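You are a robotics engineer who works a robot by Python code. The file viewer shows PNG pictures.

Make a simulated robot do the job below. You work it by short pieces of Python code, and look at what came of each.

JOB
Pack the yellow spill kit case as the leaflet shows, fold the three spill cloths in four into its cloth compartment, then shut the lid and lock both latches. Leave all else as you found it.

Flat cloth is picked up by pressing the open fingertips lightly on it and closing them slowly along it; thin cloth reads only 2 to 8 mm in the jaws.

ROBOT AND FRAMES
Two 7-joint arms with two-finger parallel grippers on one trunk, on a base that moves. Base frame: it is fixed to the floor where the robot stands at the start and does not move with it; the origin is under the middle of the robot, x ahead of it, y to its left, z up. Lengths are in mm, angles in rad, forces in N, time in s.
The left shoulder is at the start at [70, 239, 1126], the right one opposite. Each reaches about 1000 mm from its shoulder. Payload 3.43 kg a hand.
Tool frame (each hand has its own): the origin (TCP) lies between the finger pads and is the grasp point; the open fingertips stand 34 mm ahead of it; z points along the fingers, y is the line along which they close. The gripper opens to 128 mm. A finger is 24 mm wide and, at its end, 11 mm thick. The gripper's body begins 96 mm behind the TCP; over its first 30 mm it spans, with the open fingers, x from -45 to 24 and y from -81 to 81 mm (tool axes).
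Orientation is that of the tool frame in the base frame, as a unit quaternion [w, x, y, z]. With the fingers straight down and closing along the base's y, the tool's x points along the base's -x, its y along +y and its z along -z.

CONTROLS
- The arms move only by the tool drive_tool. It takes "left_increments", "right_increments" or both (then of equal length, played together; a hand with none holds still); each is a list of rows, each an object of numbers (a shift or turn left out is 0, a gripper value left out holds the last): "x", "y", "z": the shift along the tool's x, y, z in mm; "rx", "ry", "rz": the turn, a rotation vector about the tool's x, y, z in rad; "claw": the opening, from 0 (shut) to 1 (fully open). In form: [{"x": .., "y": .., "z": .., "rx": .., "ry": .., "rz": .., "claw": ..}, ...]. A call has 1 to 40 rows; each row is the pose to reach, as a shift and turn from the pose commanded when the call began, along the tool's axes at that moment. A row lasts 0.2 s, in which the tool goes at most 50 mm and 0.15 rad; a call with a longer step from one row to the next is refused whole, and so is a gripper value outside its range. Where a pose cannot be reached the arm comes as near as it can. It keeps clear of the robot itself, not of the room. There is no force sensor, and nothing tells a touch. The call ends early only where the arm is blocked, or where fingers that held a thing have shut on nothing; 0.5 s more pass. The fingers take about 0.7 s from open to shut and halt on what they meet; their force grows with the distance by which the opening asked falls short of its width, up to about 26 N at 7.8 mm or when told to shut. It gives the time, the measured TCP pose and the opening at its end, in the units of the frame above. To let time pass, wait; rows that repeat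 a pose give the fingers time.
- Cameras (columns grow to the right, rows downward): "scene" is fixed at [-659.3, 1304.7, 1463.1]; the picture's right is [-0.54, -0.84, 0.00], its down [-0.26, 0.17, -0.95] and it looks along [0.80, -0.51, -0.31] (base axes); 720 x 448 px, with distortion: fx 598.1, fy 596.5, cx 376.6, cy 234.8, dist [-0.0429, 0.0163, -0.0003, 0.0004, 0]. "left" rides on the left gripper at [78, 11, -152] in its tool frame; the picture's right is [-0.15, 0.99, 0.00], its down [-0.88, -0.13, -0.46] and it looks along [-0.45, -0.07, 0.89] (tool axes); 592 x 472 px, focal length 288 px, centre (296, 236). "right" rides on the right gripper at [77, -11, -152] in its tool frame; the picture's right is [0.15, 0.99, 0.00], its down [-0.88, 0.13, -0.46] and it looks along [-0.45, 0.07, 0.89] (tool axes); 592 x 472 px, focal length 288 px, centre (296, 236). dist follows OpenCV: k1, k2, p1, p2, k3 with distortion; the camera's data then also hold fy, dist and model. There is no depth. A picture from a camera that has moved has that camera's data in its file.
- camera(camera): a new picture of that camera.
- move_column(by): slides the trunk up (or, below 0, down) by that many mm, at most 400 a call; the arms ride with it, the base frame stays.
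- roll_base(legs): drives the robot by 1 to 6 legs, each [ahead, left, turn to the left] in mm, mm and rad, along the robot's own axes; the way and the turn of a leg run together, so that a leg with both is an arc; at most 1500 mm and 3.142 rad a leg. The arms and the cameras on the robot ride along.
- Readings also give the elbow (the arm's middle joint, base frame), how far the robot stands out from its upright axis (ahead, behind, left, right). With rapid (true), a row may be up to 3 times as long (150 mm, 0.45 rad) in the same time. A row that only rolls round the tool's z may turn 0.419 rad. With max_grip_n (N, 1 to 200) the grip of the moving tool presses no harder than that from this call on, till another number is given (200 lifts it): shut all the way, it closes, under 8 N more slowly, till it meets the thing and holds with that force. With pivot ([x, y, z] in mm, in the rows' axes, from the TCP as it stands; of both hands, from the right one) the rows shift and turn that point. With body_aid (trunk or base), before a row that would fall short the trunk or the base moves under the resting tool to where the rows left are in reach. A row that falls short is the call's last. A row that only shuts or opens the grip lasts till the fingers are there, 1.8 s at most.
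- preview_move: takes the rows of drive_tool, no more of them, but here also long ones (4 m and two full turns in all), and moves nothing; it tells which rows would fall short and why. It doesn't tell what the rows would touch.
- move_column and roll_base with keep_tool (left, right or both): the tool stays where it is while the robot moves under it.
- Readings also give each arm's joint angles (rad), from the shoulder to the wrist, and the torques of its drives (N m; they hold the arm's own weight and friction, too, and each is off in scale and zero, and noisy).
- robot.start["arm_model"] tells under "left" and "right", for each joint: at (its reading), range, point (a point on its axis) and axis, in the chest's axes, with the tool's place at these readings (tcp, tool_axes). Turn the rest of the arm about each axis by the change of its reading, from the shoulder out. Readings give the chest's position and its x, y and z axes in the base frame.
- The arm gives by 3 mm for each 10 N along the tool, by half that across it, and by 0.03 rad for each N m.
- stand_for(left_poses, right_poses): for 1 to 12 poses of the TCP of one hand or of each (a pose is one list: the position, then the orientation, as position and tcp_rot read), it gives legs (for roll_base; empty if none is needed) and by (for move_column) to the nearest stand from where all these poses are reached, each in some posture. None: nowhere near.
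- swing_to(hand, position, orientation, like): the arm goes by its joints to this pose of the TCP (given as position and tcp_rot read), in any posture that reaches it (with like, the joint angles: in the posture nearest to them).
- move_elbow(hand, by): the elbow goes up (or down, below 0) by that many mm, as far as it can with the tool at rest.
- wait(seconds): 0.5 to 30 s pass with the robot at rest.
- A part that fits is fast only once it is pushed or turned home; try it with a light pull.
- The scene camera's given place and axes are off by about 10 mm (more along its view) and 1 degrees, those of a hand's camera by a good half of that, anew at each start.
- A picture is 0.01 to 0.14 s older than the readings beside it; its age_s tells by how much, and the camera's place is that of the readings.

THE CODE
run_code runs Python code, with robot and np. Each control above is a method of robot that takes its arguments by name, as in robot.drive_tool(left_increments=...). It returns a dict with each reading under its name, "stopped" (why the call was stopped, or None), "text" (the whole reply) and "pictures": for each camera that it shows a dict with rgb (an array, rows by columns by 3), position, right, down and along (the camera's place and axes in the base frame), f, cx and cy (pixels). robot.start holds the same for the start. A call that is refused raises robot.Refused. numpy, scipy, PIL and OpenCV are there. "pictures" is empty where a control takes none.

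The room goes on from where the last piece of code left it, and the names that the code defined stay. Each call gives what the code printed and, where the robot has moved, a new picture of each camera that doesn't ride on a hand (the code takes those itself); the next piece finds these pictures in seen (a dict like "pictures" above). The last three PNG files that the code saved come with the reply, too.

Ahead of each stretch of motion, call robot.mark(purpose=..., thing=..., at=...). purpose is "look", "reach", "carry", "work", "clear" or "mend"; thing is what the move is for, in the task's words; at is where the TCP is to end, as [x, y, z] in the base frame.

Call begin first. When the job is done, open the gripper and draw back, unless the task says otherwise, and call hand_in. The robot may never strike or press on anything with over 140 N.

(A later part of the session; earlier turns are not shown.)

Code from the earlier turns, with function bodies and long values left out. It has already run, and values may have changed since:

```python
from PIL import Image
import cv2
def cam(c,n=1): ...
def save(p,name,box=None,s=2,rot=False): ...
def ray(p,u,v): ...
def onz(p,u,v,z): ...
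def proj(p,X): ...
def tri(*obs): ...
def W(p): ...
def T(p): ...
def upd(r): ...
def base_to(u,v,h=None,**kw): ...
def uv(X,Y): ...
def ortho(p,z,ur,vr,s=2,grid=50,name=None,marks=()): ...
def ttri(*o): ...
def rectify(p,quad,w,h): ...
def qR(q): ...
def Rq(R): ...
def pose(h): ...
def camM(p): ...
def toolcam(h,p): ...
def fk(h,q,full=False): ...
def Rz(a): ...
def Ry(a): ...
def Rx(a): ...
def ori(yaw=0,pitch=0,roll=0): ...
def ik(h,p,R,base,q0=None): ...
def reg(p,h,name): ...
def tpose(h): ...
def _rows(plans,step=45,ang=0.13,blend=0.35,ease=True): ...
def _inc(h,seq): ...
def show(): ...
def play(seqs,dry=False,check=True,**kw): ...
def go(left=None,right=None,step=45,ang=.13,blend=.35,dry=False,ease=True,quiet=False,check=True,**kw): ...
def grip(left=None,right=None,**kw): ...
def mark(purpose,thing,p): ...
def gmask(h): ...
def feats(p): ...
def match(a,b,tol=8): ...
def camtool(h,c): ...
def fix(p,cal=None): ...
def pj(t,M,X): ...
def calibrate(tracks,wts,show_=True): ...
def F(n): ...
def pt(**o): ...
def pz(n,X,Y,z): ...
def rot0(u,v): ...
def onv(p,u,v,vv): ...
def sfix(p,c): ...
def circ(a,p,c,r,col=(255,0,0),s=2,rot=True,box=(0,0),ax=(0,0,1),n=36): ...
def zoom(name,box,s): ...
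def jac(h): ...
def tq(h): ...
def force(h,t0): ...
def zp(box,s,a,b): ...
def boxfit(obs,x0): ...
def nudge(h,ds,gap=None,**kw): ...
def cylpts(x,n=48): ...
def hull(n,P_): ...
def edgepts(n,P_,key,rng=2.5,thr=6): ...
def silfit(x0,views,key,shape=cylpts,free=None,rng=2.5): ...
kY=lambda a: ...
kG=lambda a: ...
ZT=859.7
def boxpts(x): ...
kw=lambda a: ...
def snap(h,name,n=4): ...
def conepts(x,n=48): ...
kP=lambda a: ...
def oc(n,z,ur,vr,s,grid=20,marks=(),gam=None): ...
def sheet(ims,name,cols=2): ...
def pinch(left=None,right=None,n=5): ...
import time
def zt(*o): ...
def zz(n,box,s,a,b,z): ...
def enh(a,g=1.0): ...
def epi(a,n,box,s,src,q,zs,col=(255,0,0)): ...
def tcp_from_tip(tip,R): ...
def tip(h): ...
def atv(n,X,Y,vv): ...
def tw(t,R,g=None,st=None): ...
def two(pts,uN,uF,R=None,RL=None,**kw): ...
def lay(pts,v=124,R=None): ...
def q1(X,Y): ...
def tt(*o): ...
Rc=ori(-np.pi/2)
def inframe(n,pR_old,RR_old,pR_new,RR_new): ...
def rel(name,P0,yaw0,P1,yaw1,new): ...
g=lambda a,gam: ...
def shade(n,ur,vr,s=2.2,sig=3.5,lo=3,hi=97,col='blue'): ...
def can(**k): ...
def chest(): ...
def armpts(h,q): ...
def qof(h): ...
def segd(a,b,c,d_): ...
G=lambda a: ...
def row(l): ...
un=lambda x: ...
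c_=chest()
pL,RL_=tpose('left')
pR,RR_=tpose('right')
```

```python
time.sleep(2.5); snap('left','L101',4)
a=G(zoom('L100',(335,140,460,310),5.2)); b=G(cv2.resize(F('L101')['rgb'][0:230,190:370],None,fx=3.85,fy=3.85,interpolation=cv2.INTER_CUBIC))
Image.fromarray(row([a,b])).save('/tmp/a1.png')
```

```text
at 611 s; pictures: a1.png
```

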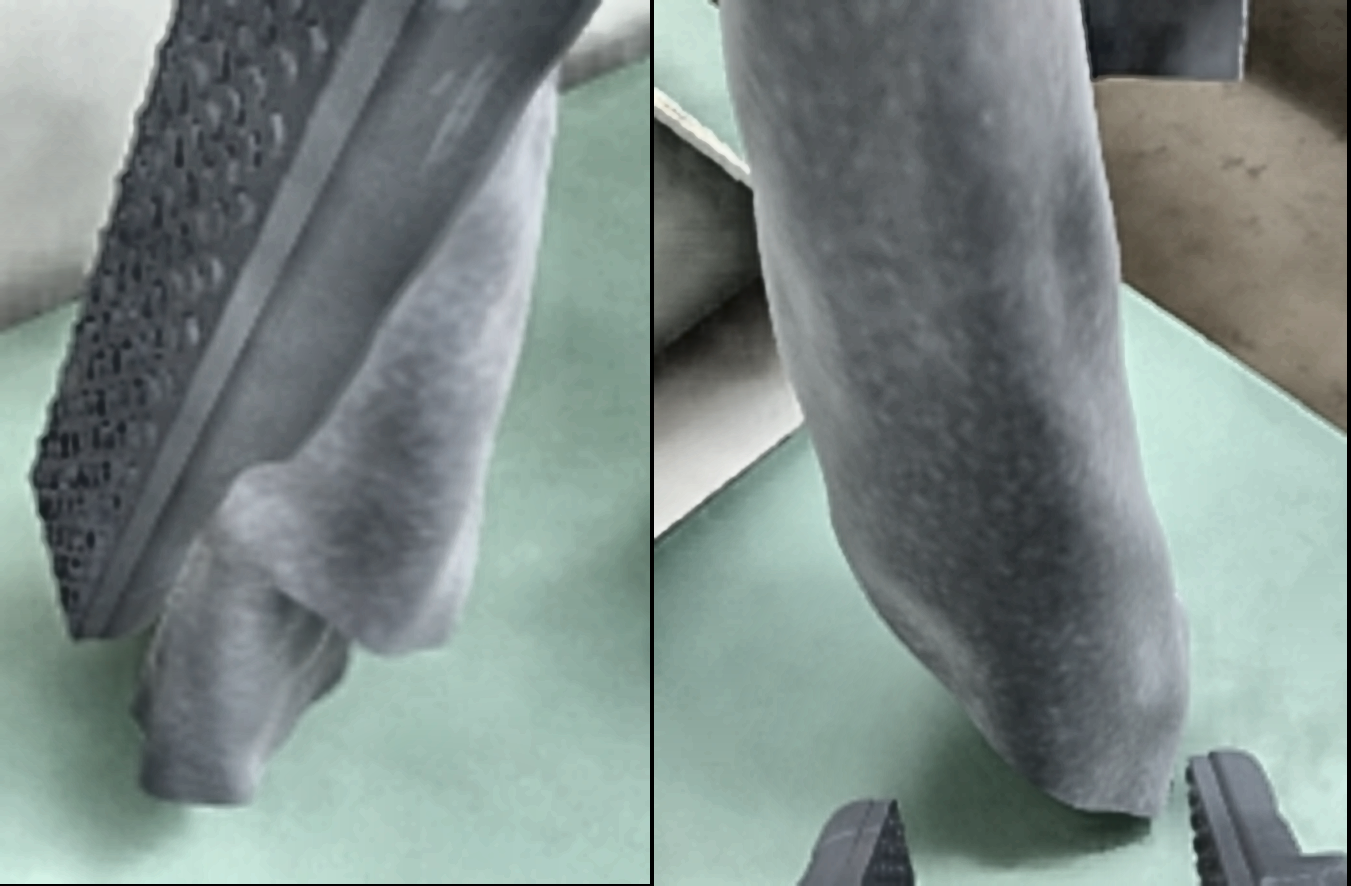

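```python
go(right=[((150,1260,1360),ori(-.85))],ang=.1)
time.sleep(2.7)
snap('left','L102',2); snap('right','R115',2)
def raw(n,box,s): return cv2.resize(np.ascontiguousarray(F(n)['rgb'][box[1]:box[3],box[0]:box[2]]),None,fx=s,fy=s,interpolation=cv2.INTER_CUBIC)
def rp(box,s,a,b): return (box[0]+(a+.5)/s-.5,box[1]+(b+.5)/s-.5)
Image.fromarray(row([G(raw('L102',(170,0,390,240),4)),G(zoom('R115',(200,200,400,420),4))])).save('/tmp/a2.png')
```

```text
left [ 273.8 1419.9 1089.3] z [-0.45 -0.56 -0.7 ] y [-0.78  0.63  0.  ] gap 47.4 q [ 1.68  0.74 -1.96  1.53 -0.64  1.28 -1.74] elb [ 123. 1751. 1359.]
right [ 149.8 1260.4 1360.3] z [-0.01  0.   -1.  ] y [ 0.75  0.66 -0.  ] gap 1.8 q [ 2.62  0.16 -2.11  1.86 -0.56  1.19 -1.12] elb [   4.  967. 1698.]
at 616 s; pictures: scene, a2.png
```

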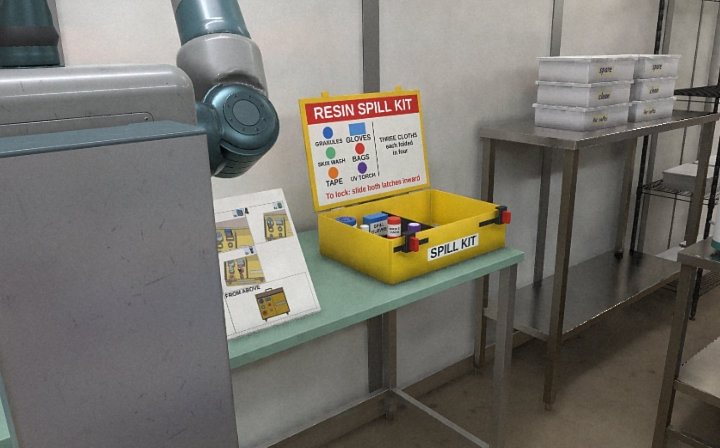

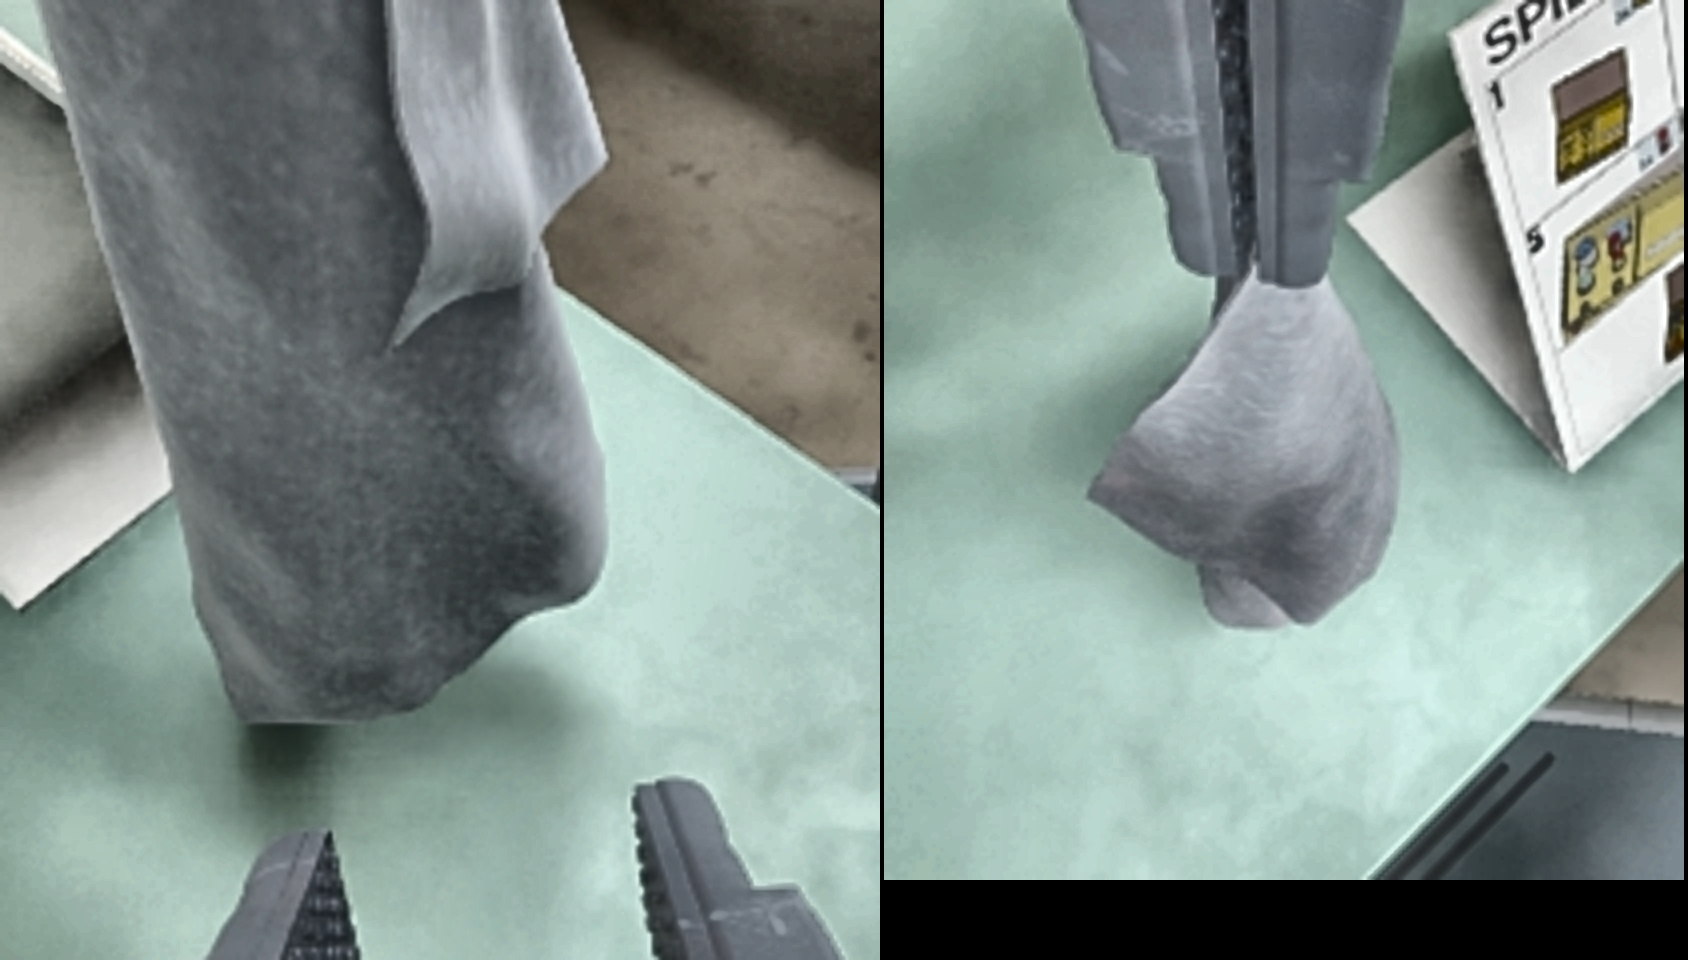

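```python
X,e=tri((F('L102'),*rp((170,0),4,392,350)),(F('R115'),*zp((200,200),4,203,497))); D_=T(X); print(D_.round(1),e)
ax=tpose('right')[0]; D2=np.r_[ax[:2],0]+Rz(.8)@(D_-np.r_[ax[:2],0]); print(D2.round(1))
yw=.9; d=-np.array([np.cos(yw),np.sin(yw),0]); R=ori(yw,-1.05)
mark('reach','grey spill cloth',tcp_from_tip(D2+14*d,R))
go(left=[tw(D2-62*d+[0,0,22],R,40,20)],right=[(ax,ori(-.05))],ang=.09)
time.sleep(2.7)
snap('left','L103',2); snap('right','R116',2)
Image.fromarray(row([G(raw('L103',(170,20,410,260),3.8)),G(zoom('R116',(180,200,380,420),4))])).save('/tmp/a1.png')
```

```text
[ 193.7 1312.2 1067.3] [3.4, 3.4]
[ 143.2 1328.  1067.3]
left [ 200.8 1399.2 1105.8] z [-0.54 -0.68 -0.5 ] y [-0.78  0.62 -0.  ] gap 41.4 q [ 1.6   0.84 -1.91  1.71 -0.49  1.23 -1.75] elb [  95. 1785. 1333.]
right [ 150.2 1260.2 1360.2] z [ 0. -0. -1.] y [ 0.05  1.   -0.  ] gap 1.8 q [ 2.47  0.23 -1.91  1.86 -0.74  1.31 -1.74] elb [  50.  940. 1660.]
at 620 s; pictures: scene, a1.png
```

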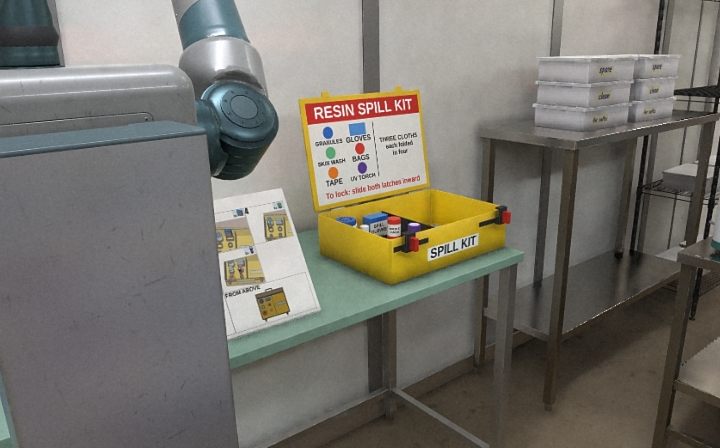

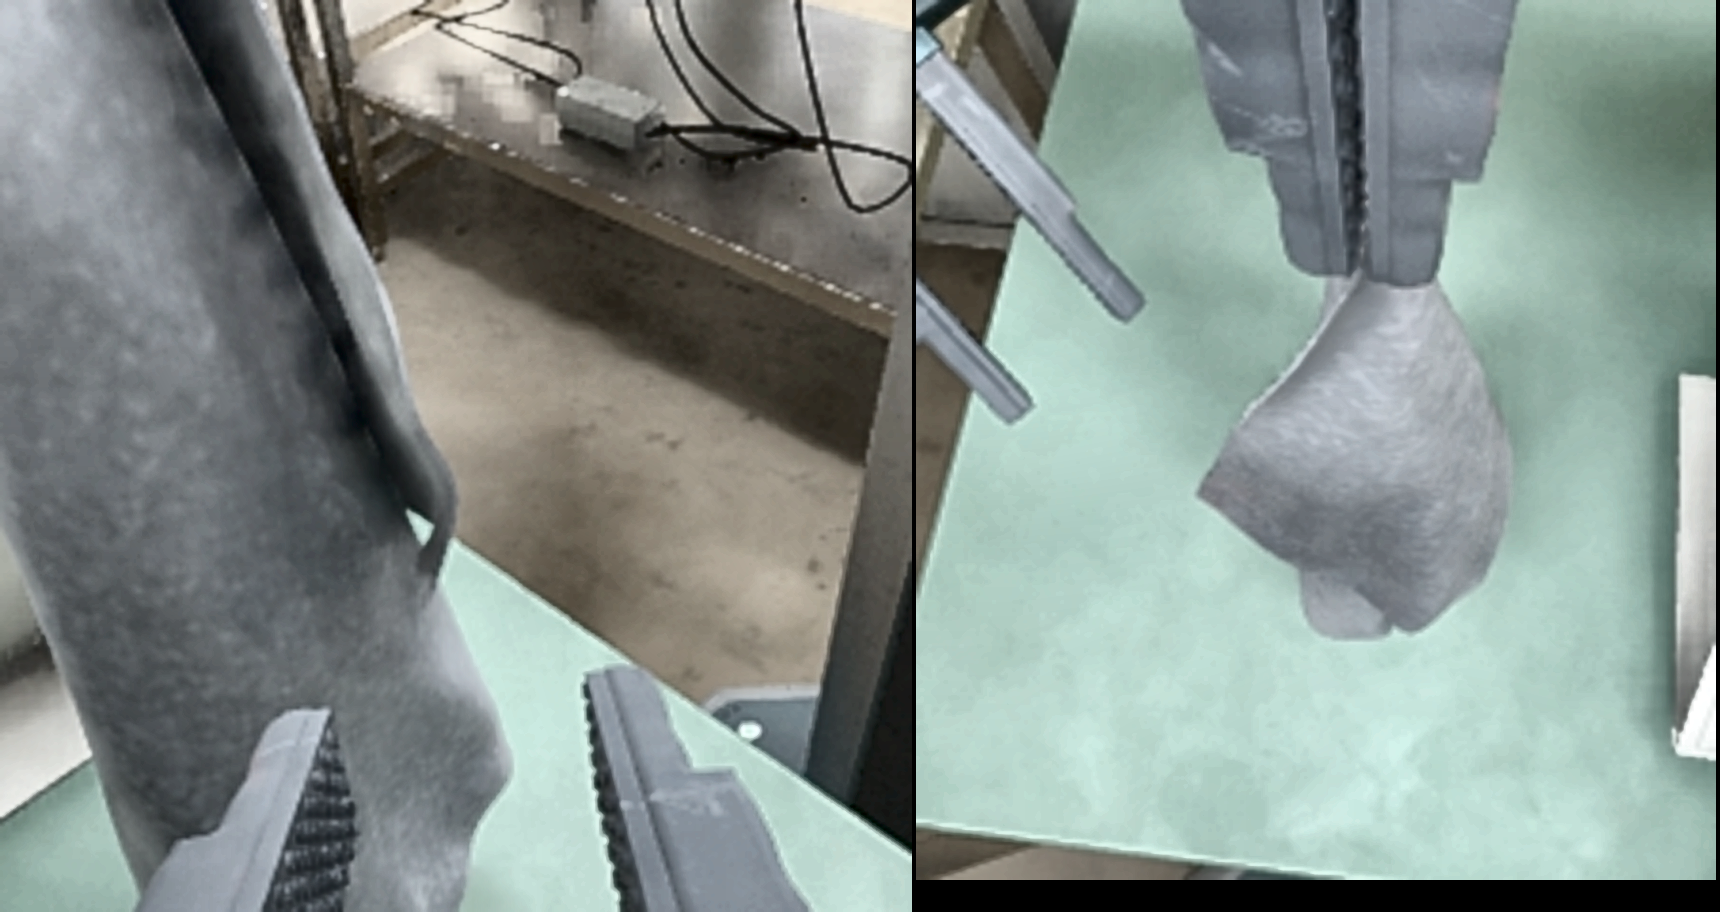

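```python
time.sleep(2); snap('left','L103',2); snap('right','R116',2)
X,e=tri((F('L103'),*rp((170,20),3.8,422,603)),(F('R116'),*zp((180,200),4,282,495))); D_=T(X); print(D_.round(1),e)
b=G(raw('L103',(250,110,320,210),8)); Image.fromarray(b).save('/tmp/a3.png')
tgt=D_+17*R[:,2]-4*R[:,0]; print(tgt)
if e[0]<3:
    go(left=[tw(tgt-30*R[:,2],R,34,16),tw(tgt,R,32,10)])
    time.sleep(.5)
    snap('left','L104',2); snap('right','R117',2)
    Image.fromarray(row([G(raw('L104',(190,90,390,290),4.4)),G(zoom('R117',(180,200,380,420),4))])).save('/tmp/a2.png')
```

```text
[ 147.8 1324.9 1064.5] [4.4, 4.4]
[ 139.87 1314.9  1052.57]
at 620 s; pictures: a3.png
```

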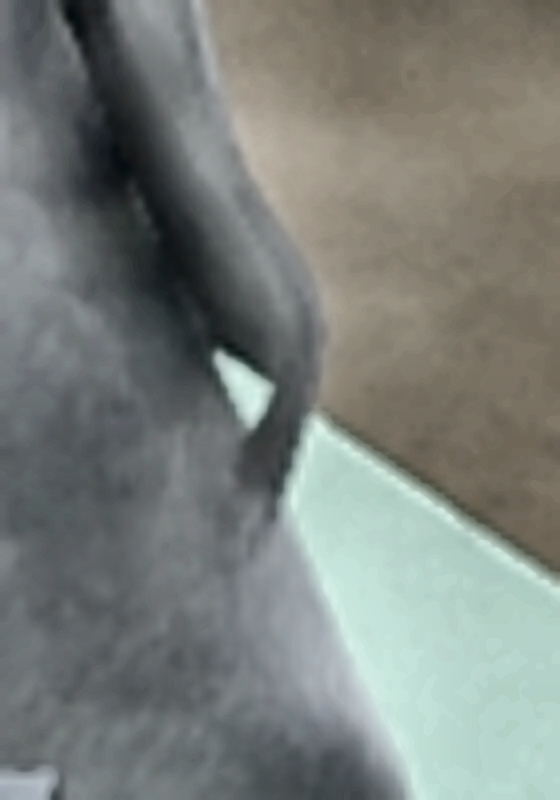

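```python
snap('left','L103',8); snap('right','R116',4)
box=(245,115,325,215); s=9
b=enh(g(raw('L103',box,s),.6)).copy()
for z in range(1030,1100,10):
    w=proj(F('L103'),onz(F('R116'),*zp((180,200),4,282,495),z)); q=(int((w[0]-box[0]+.5)*s),int((w[1]-box[1]+.5)*s)); cv2.circle(b,q,2,(255,0,0),-1); cv2.putText(b,str(z),(q[0]+5,q[1]),0,.4,(255,0,0),1)
Image.fromarray(row([b,G(zoom('R116',(235,280,315,380),9))])).save('/tmp/a1.png')
```

```text
at 620 s; pictures: a1.png
```

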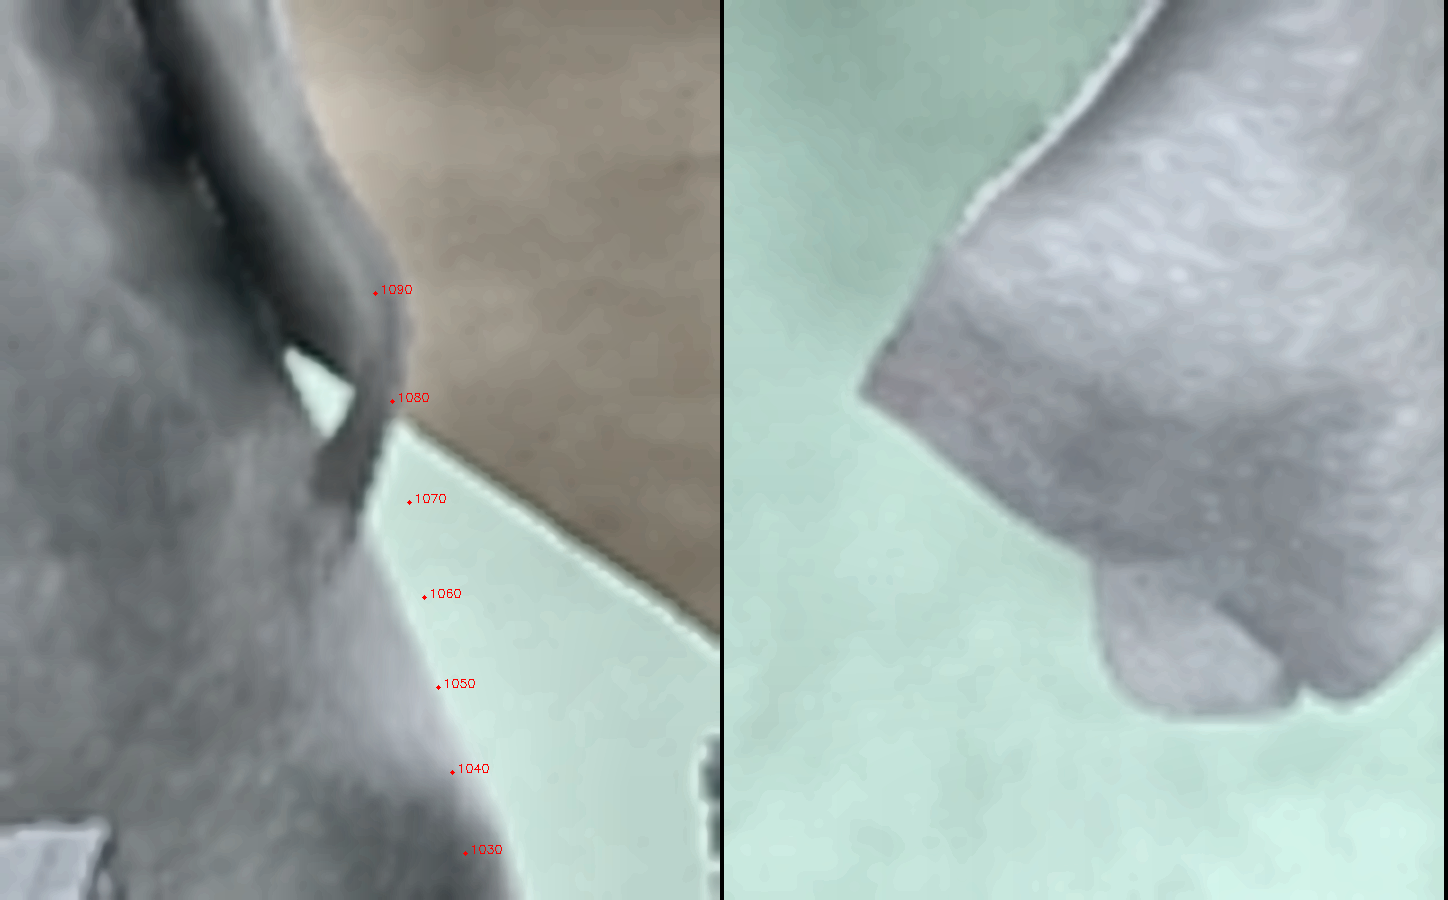

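```python
c102=rel('L102',(149.8,1260.4,1360.3),-.85,(150.2,1260.2,1360.2),-.05,None)
for q in ((325,590),(315,620),(345,550)):
    X,e=tri((F('L103'),*rp(box,s,*q)),(c102,*rp((170,0),4,392,350))); print(T(X).round(1),e)
X,e=tri((F('L103'),*rp(box,s,400,350)),(c102,*rp((170,0),4,428,225))); print('kink',T(X).round(1),e)
print([zz('R116',(180,200),4,282,495,z) for z in(1060,1080)])
```

```text
[ 149.4 1318.2 1058.1] [0.2, 0.2]
[ 150.2 1316.1 1054.7] [1.2, 1.2]
[ 148.  1321.9 1063.3] [1.1, 1.1]
kink [ 137.7 1320.6 1083.9] [2.5, 2.5]
[array([ 144.9, 1328.1, 1060. ]), array([ 141.6, 1324.6, 1080. ])]
at 620 s; pictures: none, as the robot has not moved
```

```python
D_=np.array([146.5,1322,1059.5]); tgt=D_+17*R[:,2]+5*R[:,0]
go(left=[tw(tgt-32*R[:,2],R,34,16),tw(tgt,R,32,10)])
time.sleep(.5)
snap('left','L104',3); snap('right','R117',2)
Image.fromarray(row([enh(g(raw('L104',(190,90,390,290),4.4),.6)),G(zoom('R117',(180,200,380,420),4))])).save('/tmp/a2.png')
```

```text
left [ 153.8 1331.9 1072.7] z [-0.54 -0.68 -0.5 ] y [-0.78  0.62  0.  ] gap 31.4 q [ 1.55  0.76 -1.94  1.86 -0.54  1.   -1.69] elb [ 116. 1761. 1316.]
right [ 150.1 1260.5 1360.2] z [ 0. -0. -1.] y [ 0.05  1.   -0.  ] gap 1.8 q [ 2.47  0.23 -1.91  1.86 -0.74  1.31 -1.74] elb [  49.  941. 1661.]
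at 623 s; pictures: scene, a2.png
```

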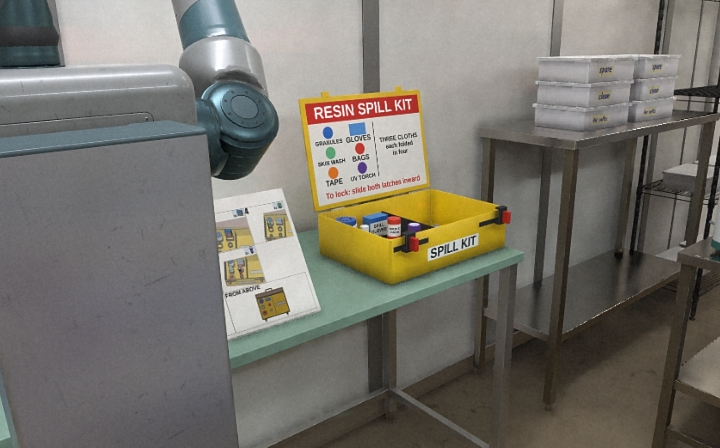

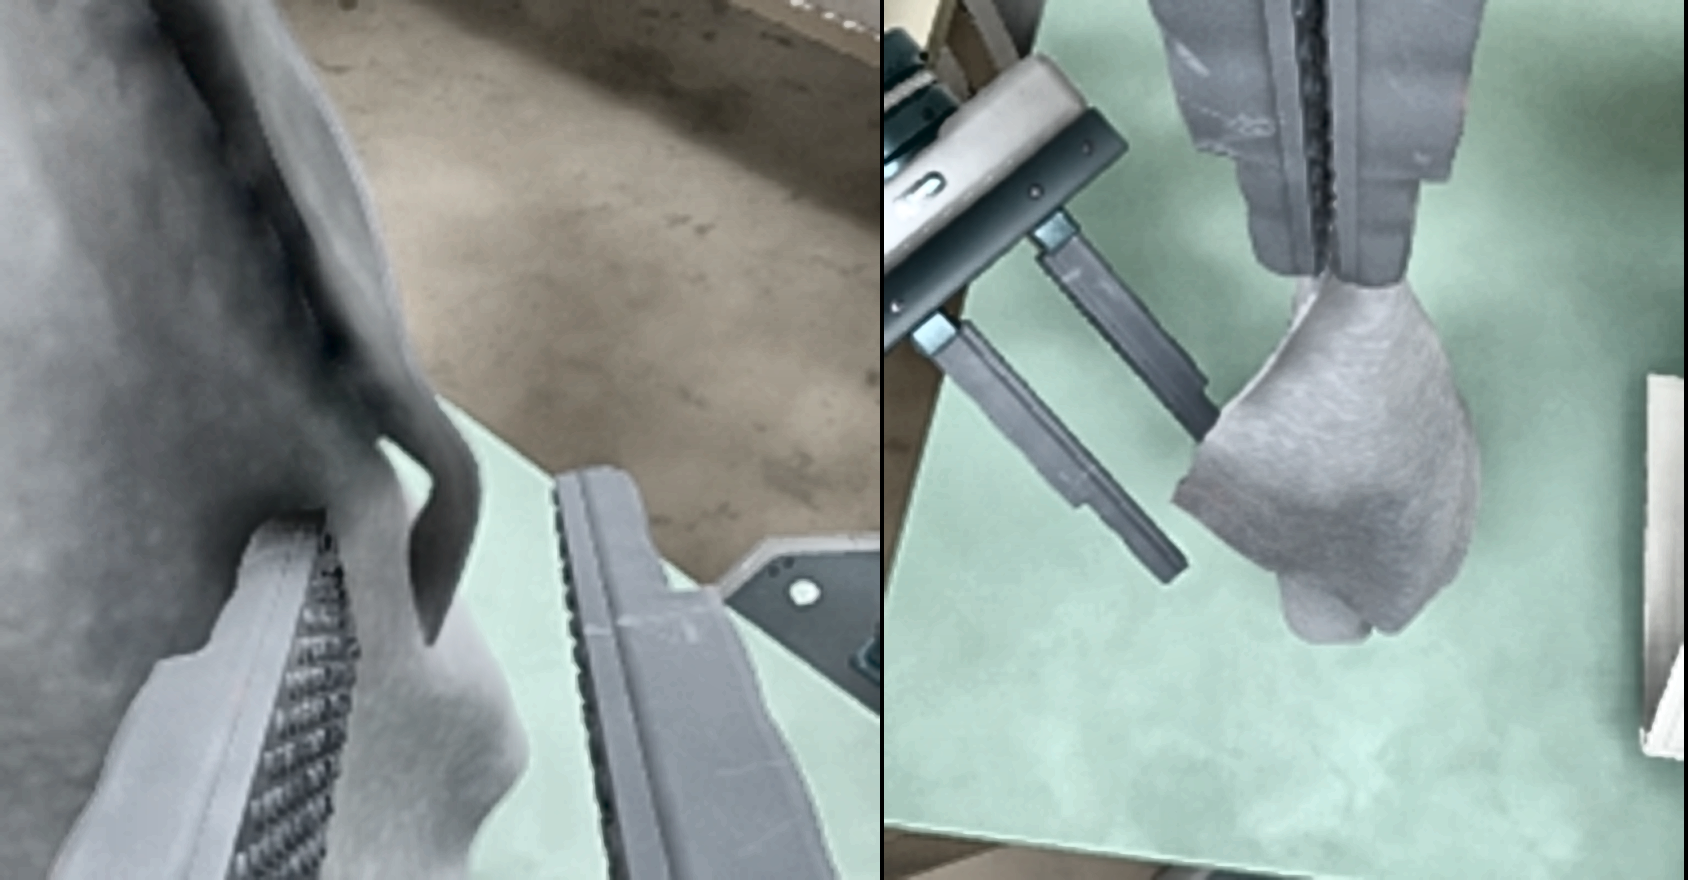

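```python
X,e=tri((F('L104'),*rp((190,90),4.4,430,646)),(c102,*rp((170,0),4,392,350))); X=T(X); p,Rr=tpose('left'); l=Rr.T@(X-p); print(X.round(1),e,l.round(1))
X,e=tri((F('L104'),*rp((190,90),4.4,430,646)),(F('L103'),*rp(box,s,325,590))); X=T(X); l2=Rr.T@(X-p); print(X.round(1),e,l2.round(1))
if abs(l[0])<12 and 3<l[2]<25:
    pinch(left=True,n=3)
    snap('left','L105',3)
    Image.fromarray(enh(g(raw('L105',(190,90,390,290),4.4),.6))).save('/tmp/a1.png')
```

```text
[ 148.6 1319.9 1060.5] [0.5, 0.5] [-4.2 -3.4 17.1]
[ 146.2 1314.3 1052.8] [0.7, 0.7] [-8. -5. 26.]
gaps 2.2 1.8 [ 153.4 1331.9 1073.2] [ 150.1 1260.6 1360.2]
at 629 s; pictures: scene, a1.png
```

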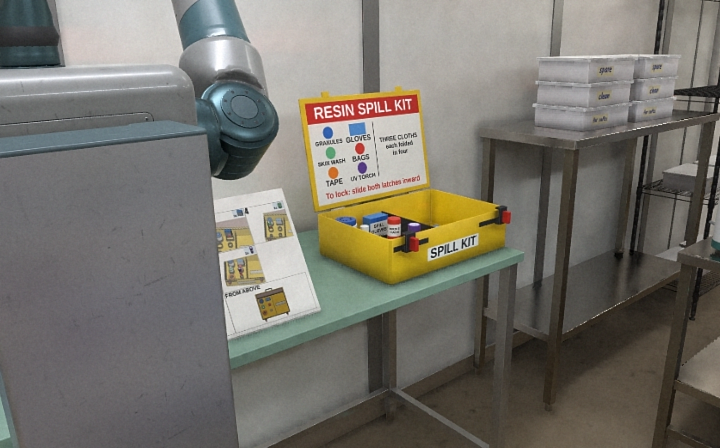

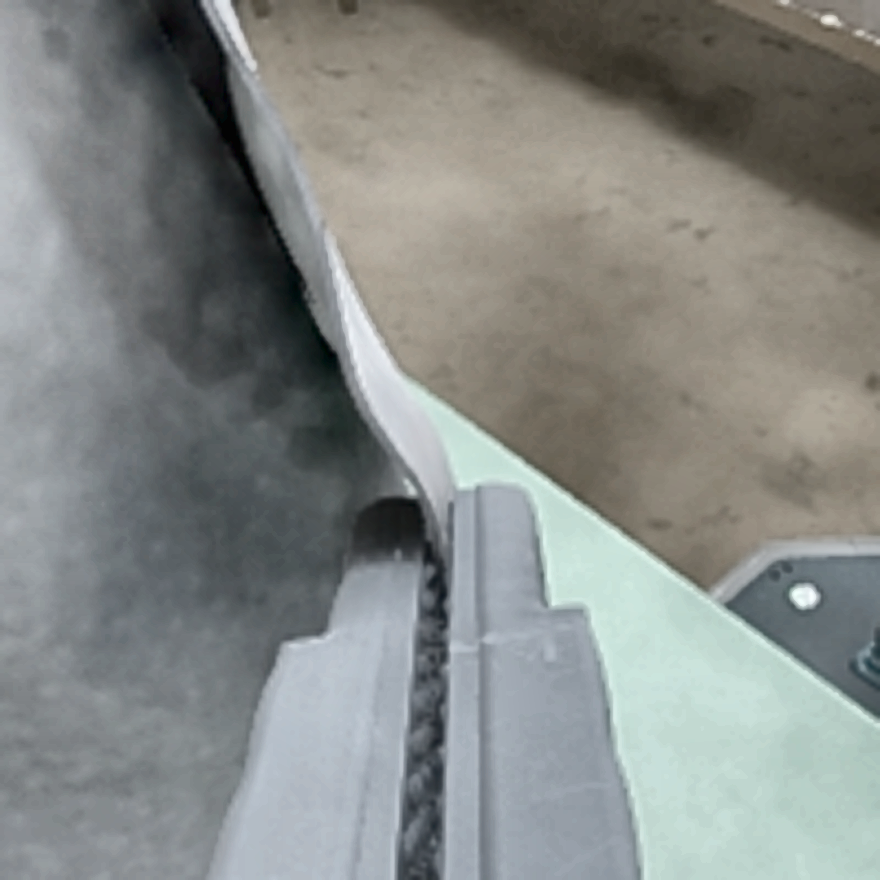

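```python
mark('work','grey spill cloth',(235,1195,1305))
RL=ori(np.pi/2)
go(left=[((190,1405,1190),ori(1.25,-.5)),((235,1459,1292),RL)],right=[((190,1225,1350),ori(-.85)),((235,1195,1308),Rc)],step=22,ang=.11)
time.sleep(2.7)
snap('left','L106',2); snap('right','R118',2)
Image.fromarray(row([G(zoom('L106',(150,190,450,472),3)),G(zoom('R118',(150,190,450,472),3))])).save('/tmp/a2.png')
```

```text
left [ 234.7 1458.7 1292.1] z [-0.   -0.01 -1.  ] y [-1. -0.  0.] gap 2.2 q [ 2.4   0.66 -2.17  1.95 -0.98  1.35 -0.53] elb [  36. 1731. 1585.]
right [ 234.6 1196.1 1308.1] z [-0.    0.01 -1.  ] y [ 1. -0. -0.] gap 1.8 q [ 2.48  0.25 -2.23  1.8  -0.71  1.16 -0.52] elb [  50.  927. 1656.]
at 635 s; pictures: scene, a2.png
```

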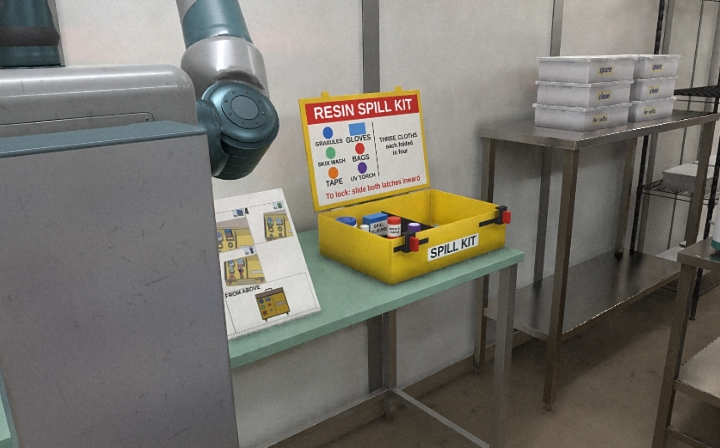

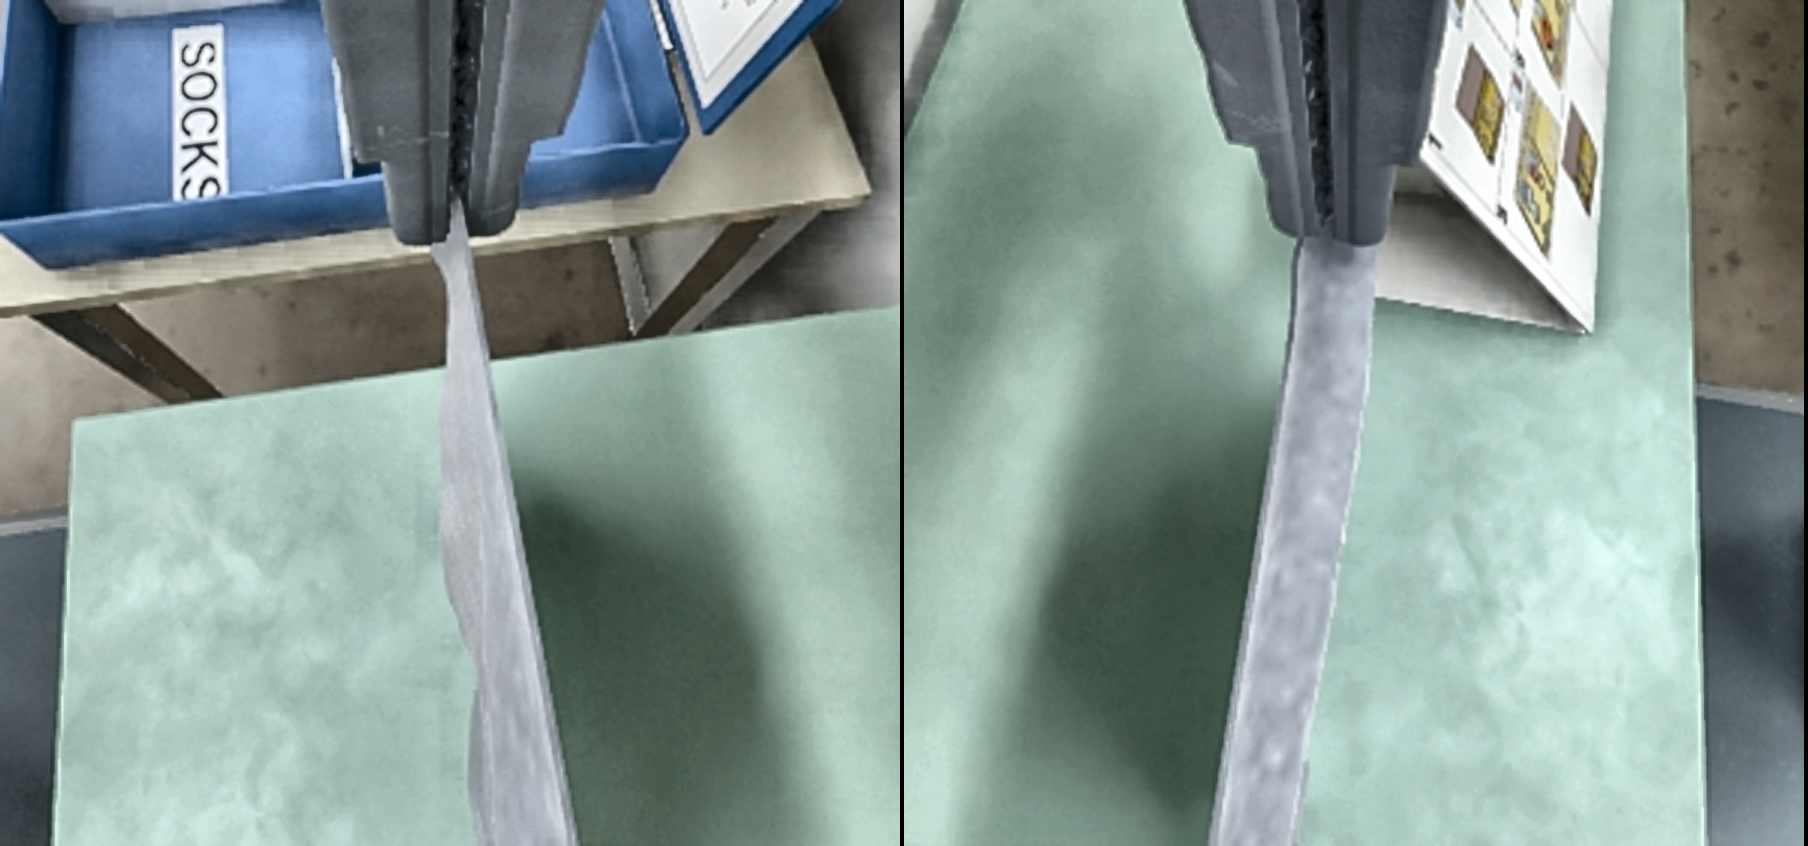

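```python
def twou(pts,vR,vL,**kw):
    return go(left=[tw((u,vL,ZT+max(h-12,8)),RL,None,st) for u,h,st in pts],right=[tw((u,vR,ZT+h),Rc,None,st) for u,h,st in pts],**kw)
mark('work','grey spill cloth',(52,1195,ZT+42))
twou([(380,408,22),(458,402,14)],1195,1459)
time.sleep(2.5)
twou([(456,380,12),(420,350,18),(270,205,25),(150,85,25)],1195,1459)
time.sleep(.5)
snap('left','L107',2); snap('right','R119',2)
Image.fromarray(row([G(zoom('L107',(0,90,592,472),1.6)),G(zoom('R119',(0,90,592,472),1.6))])).save('/tmp/a1.png')
```

```text
left [ 457.6 1457.8 1284.7] z [ 0.  0. -1.] y [-1.    0.01 -0.  ] gap 2.2 q [ 2.08  0.36 -2.12  1.06 -1.    1.52 -1.01] elb [ 151. 1612. 1522.]
right [ 457.9 1196.  1295.9] z [ 0. -0. -1.] y [1. 0. 0.] gap 1.8 q [ 2.07  0.04 -2.14  0.84 -0.85  1.53 -0.94] elb [ 163. 1016. 1524.]
left [ 151.  1458.1  966.4] z [ 0.  0. -1.] y [-1.   -0.01 -0.  ] gap 2.1 q [ 1.71  0.73 -2.2   2.28 -1.86  1.1   0.03] elb [ 121. 1754. 1365.]
right [ 150.  1191.7  979.1] z [ 0.  0. -1.] y [1. 0. 0.] gap 1.8 q [ 1.8   0.27 -2.22  2.16 -1.72  0.96  0.29] elb [ 189.  919. 1414.]
at 645 s; pictures: scene, a1.png
```

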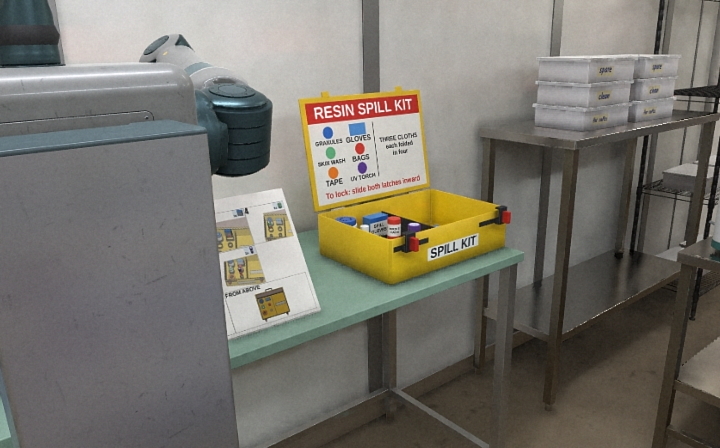

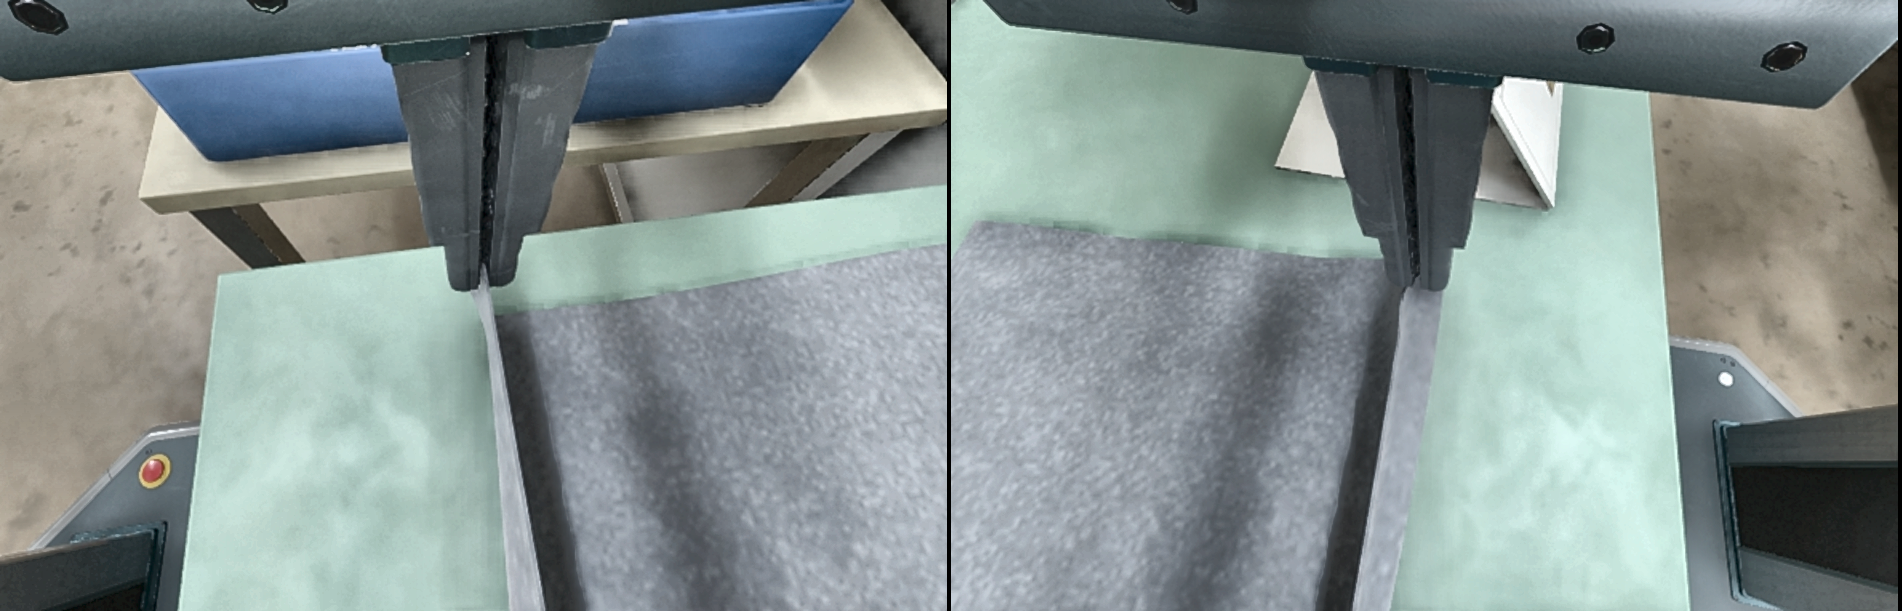

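```python
print(pz('R119',(975-951)/.8,222/.8+180,ZT+2))
go(left=[tw((85,1459,ZT+22),ori(np.pi/2,0,-.05),None,18),tw((56,1460,ZT+7),ori(np.pi/2,0,-.15),None,10)],right=[tw((85,1194,ZT+30),ori(-np.pi/2,0,.2),None,18),tw((54,1193,ZT+8),ori(-np.pi/2,0,.35),None,10)])
mark('clear','grey spill cloth',(80,1300,ZT+210))
grip(left=16,right=16)
go(left=[tw((34,1460,ZT+7),ori(np.pi/2,0,-.1),18,12),tw((70,1455,ZT+70),ori(1.5),24,25),tw((200,1420,ZT+150),ori(.8),34,35),((340,1370,ZT+215),ori(0),44)],
   right=[tw((32,1193,ZT+8),ori(-np.pi/2,0,.25),18,12),tw((35,1200,ZT+70),ori(-1.45),24,25),tw((60,1250,ZT+150),ori(-.75),34,35),((85,1310,ZT+215),ori(0),44)],ang=.14)
time.sleep(1)
snap('left','L108',3); snap('right','R120',3)
Image.fromarray(row([oc('L108',ZT+2,(-10,460),(1130,1510),2,gam=.8),oc('R120',ZT+2,(-10,460),(1130,1510),2,gam=.8)])).save('/tmp/a2.png')
```

```text
[ 452.5 1171.9  861.7]
left [  53.4 1460.2  899.9] z [ 0.14 -0.   -0.99] y [-0.99 -0.   -0.14] gap 2.1 q [ 1.35  0.78 -2.17  2.52 -2.44  1.35  0.36] elb [  96. 1769. 1246.]
right [  42.6 1192.9  901.8] z [ 0.35  0.   -0.94] y [0.94 0.   0.35] gap 1.8 q [ 1.4   0.12 -2.29  2.45 -2.48  1.57  0.96] elb [ 195.  982. 1242.]
gaps 16.1 15.8
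NOT MOVED: left hand would fall short: row 2, 3, 4 (row 2: joint 4 at its end (1 is at the shoulder); short by 13.0 mm and 0.017 rad; another posture of the arm reaches the last pose; with body_aid the robot looks for a place from which the rows are in reach)
Traceback (most recent call last):
  File "code191", line 5, in <module>
    go(left=[tw((34,1460,ZT+7),ori(np.pi/2,0,-.1),18,12),tw((70,1455,ZT+70),ori(1.5),24,25),tw((200,1420,ZT+150),ori(.8),34,35),((340,1370,ZT+215),ori(0),44)],
    ~~^^^^^^^^^^^^^^^^^^^^^^^^^^^^^^^^^^^^^^^^^^^^^^^^^^^^^^^^^^^^^^^^^^^^^^^^^^^^^^^^^^^^^^^^^^^^^^^^^^^^^^^^^^^^^^^^^^^^^^^^^^^^^^^^^^^^^^^^^^^^^^^^^^^^^^^^^
  File "code10", line 70, in go
    r=play(_rows(plans,step,ang,blend,ease),dry,check,**kw)
  File "code10", line 64, in play
    if 'short' in t and 'would fall short' in t: print('NOT MOVED:',t); raise RuntimeError('unreachable')
                                                                        ^^^^^^^^^^^^^^^^^^^^^^^^^^^^^^^^^
RuntimeError: unreachable
at 648 s; pictures: scene
```

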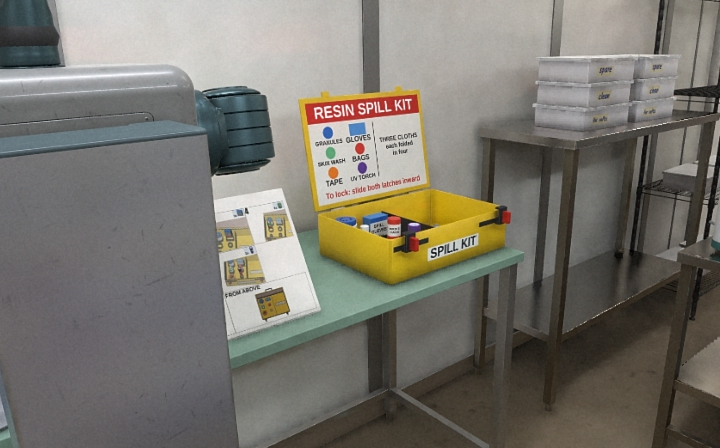

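```python
go(left=[tw((34,1460,ZT+7),ori(np.pi/2,0,.04),18,12),tw((70,1455,ZT+70),ori(1.5,0,.08),24,25),tw((200,1420,ZT+150),ori(.8),34,35),((340,1370,ZT+215),ori(0),44)],
   right=[tw((32,1193,ZT+8),ori(-np.pi/2,0,.22),18,12),tw((40,1200,ZT+70),ori(-1.45),24,25),tw((62,1250,ZT+150),ori(-.75),34,35),((85,1310,ZT+215),ori(0),44)],ang=.14)
time.sleep(1)
snap('left','L108',3); snap('right','R120',3)
Image.fromarray(row([oc('L108',ZT+2,(-10,460),(1130,1510),2,gam=.8),oc('R120',ZT+2,(-10,460),(1130,1510),2,gam=.8)])).save('/tmp/a2.png')
```

```text
left [ 340.  1369.  1073.5] z [ 0.  0. -1.] y [0. 1. 0.] gap 43.1 q [ 1.75  0.47 -1.91  1.67 -1.43  1.3  -1.98] elb [ 175. 1654. 1397.]
right [  84.9 1311.5 1073.4] z [ 0.   -0.01 -1.  ] y [-0.    1.   -0.01] gap 42.8 q [ 1.87  0.03 -1.92  2.16 -1.5   1.14 -1.09] elb [ 190. 1025. 1452.]
at 653 s; pictures: scene, a2.png
```

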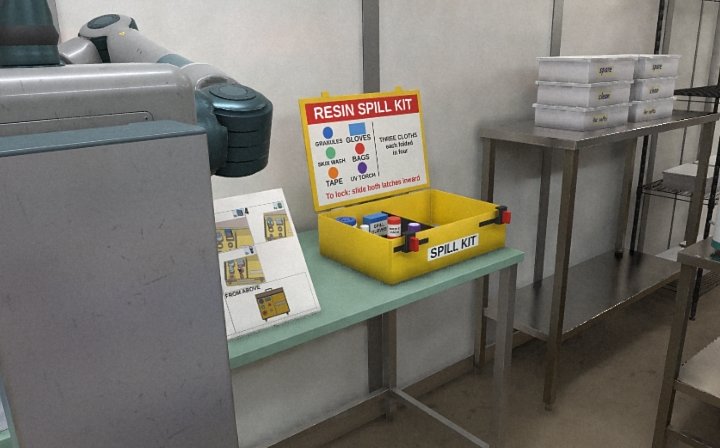

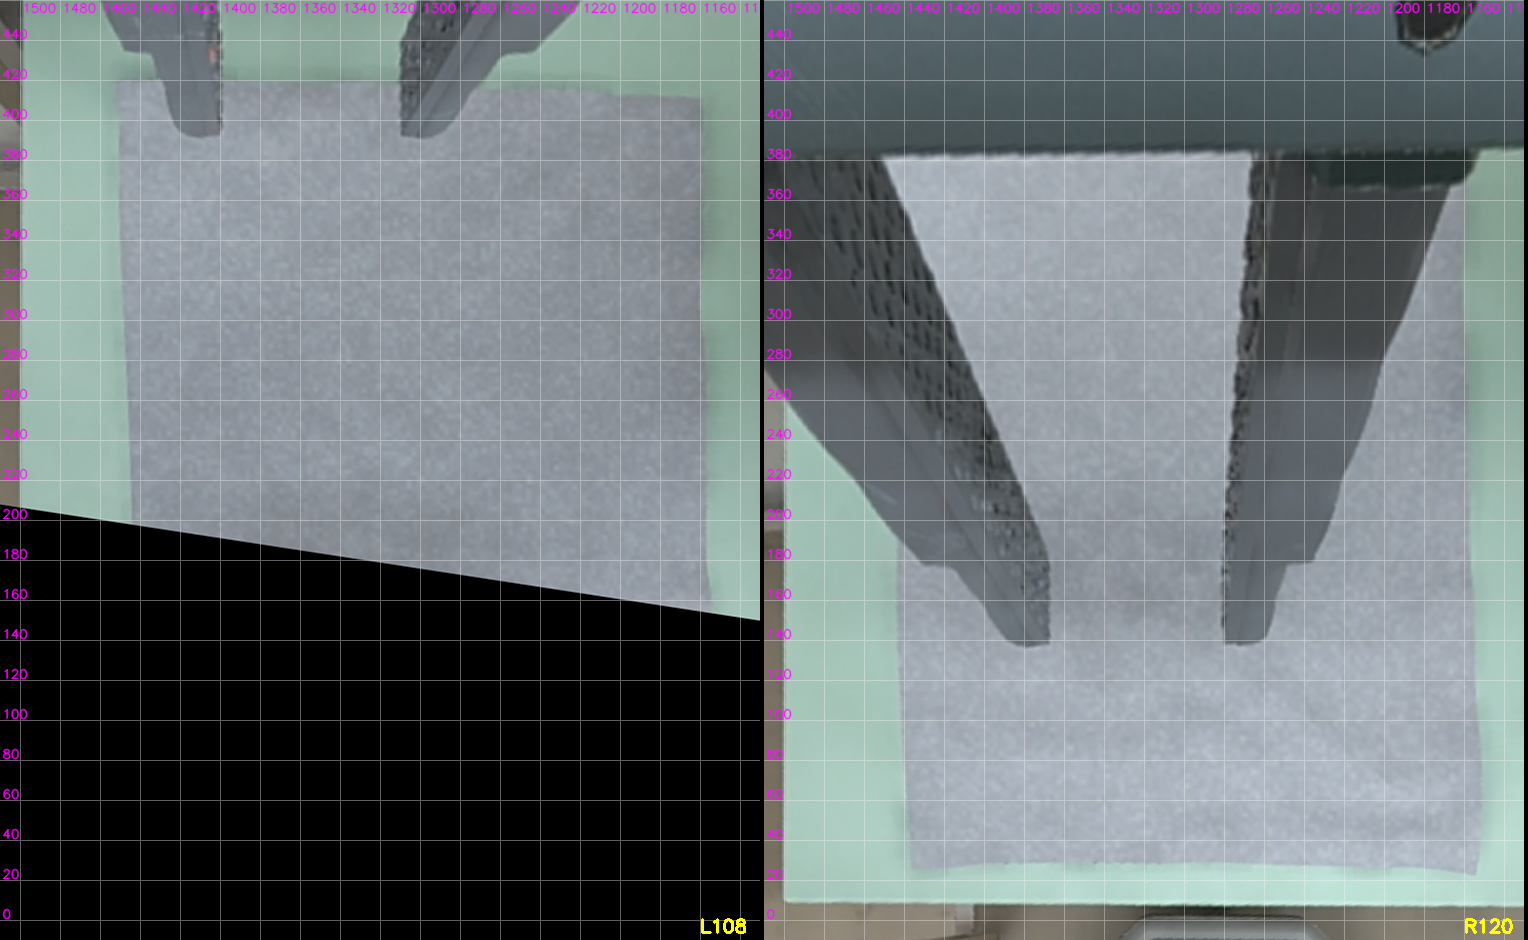

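```python
cN=np.array([23,1154.]); cF=np.array([410,1160.]); bN=un(np.array([1,1.])); bF=un(np.array([-1,1.]))
RN=ori(-.785); RF=ori(.785)
mark('reach','grey spill cloth',(29,1160,893.5))
go(left=[(np.r_[380,1240,1020],ori(.45),42),(np.r_[cF+8*bF,935],RF,40,25)],right=[(np.r_[50,1220,1020],ori(-.45),42),(np.r_[cN+8*bN,935],RN,40,25)])
time.sleep(.3)
snap('left','L109',3); snap('right','R121',3)
Image.fromarray(row([oc('L109',ZT+1.5,(360,440),(1130,1210),8,grid=10,gam=.8),oc('R121',ZT+1.5,(-5,75),(1125,1205),8,grid=10,gam=.8)])).save('/tmp/a1.png')
```

```text
left [ 404.8 1166.6  934.1] z [-0.    0.01 -1.  ] y [-0.71  0.71  0.01] gap 40.1 q [ 1.48 -0.09 -1.94  0.92 -1.43  1.23 -1.35] elb [ 203. 1418. 1283.]
right [  29.  1160.1  935.5] z [ 0.  0. -1.] y [0.71 0.7  0.  ] gap 39.8 q [ 1.57  0.3  -2.21  2.46 -2.1   1.18 -0.1 ] elb [ 192.  905. 1316.]
at 656 s; pictures: scene, a1.png
```

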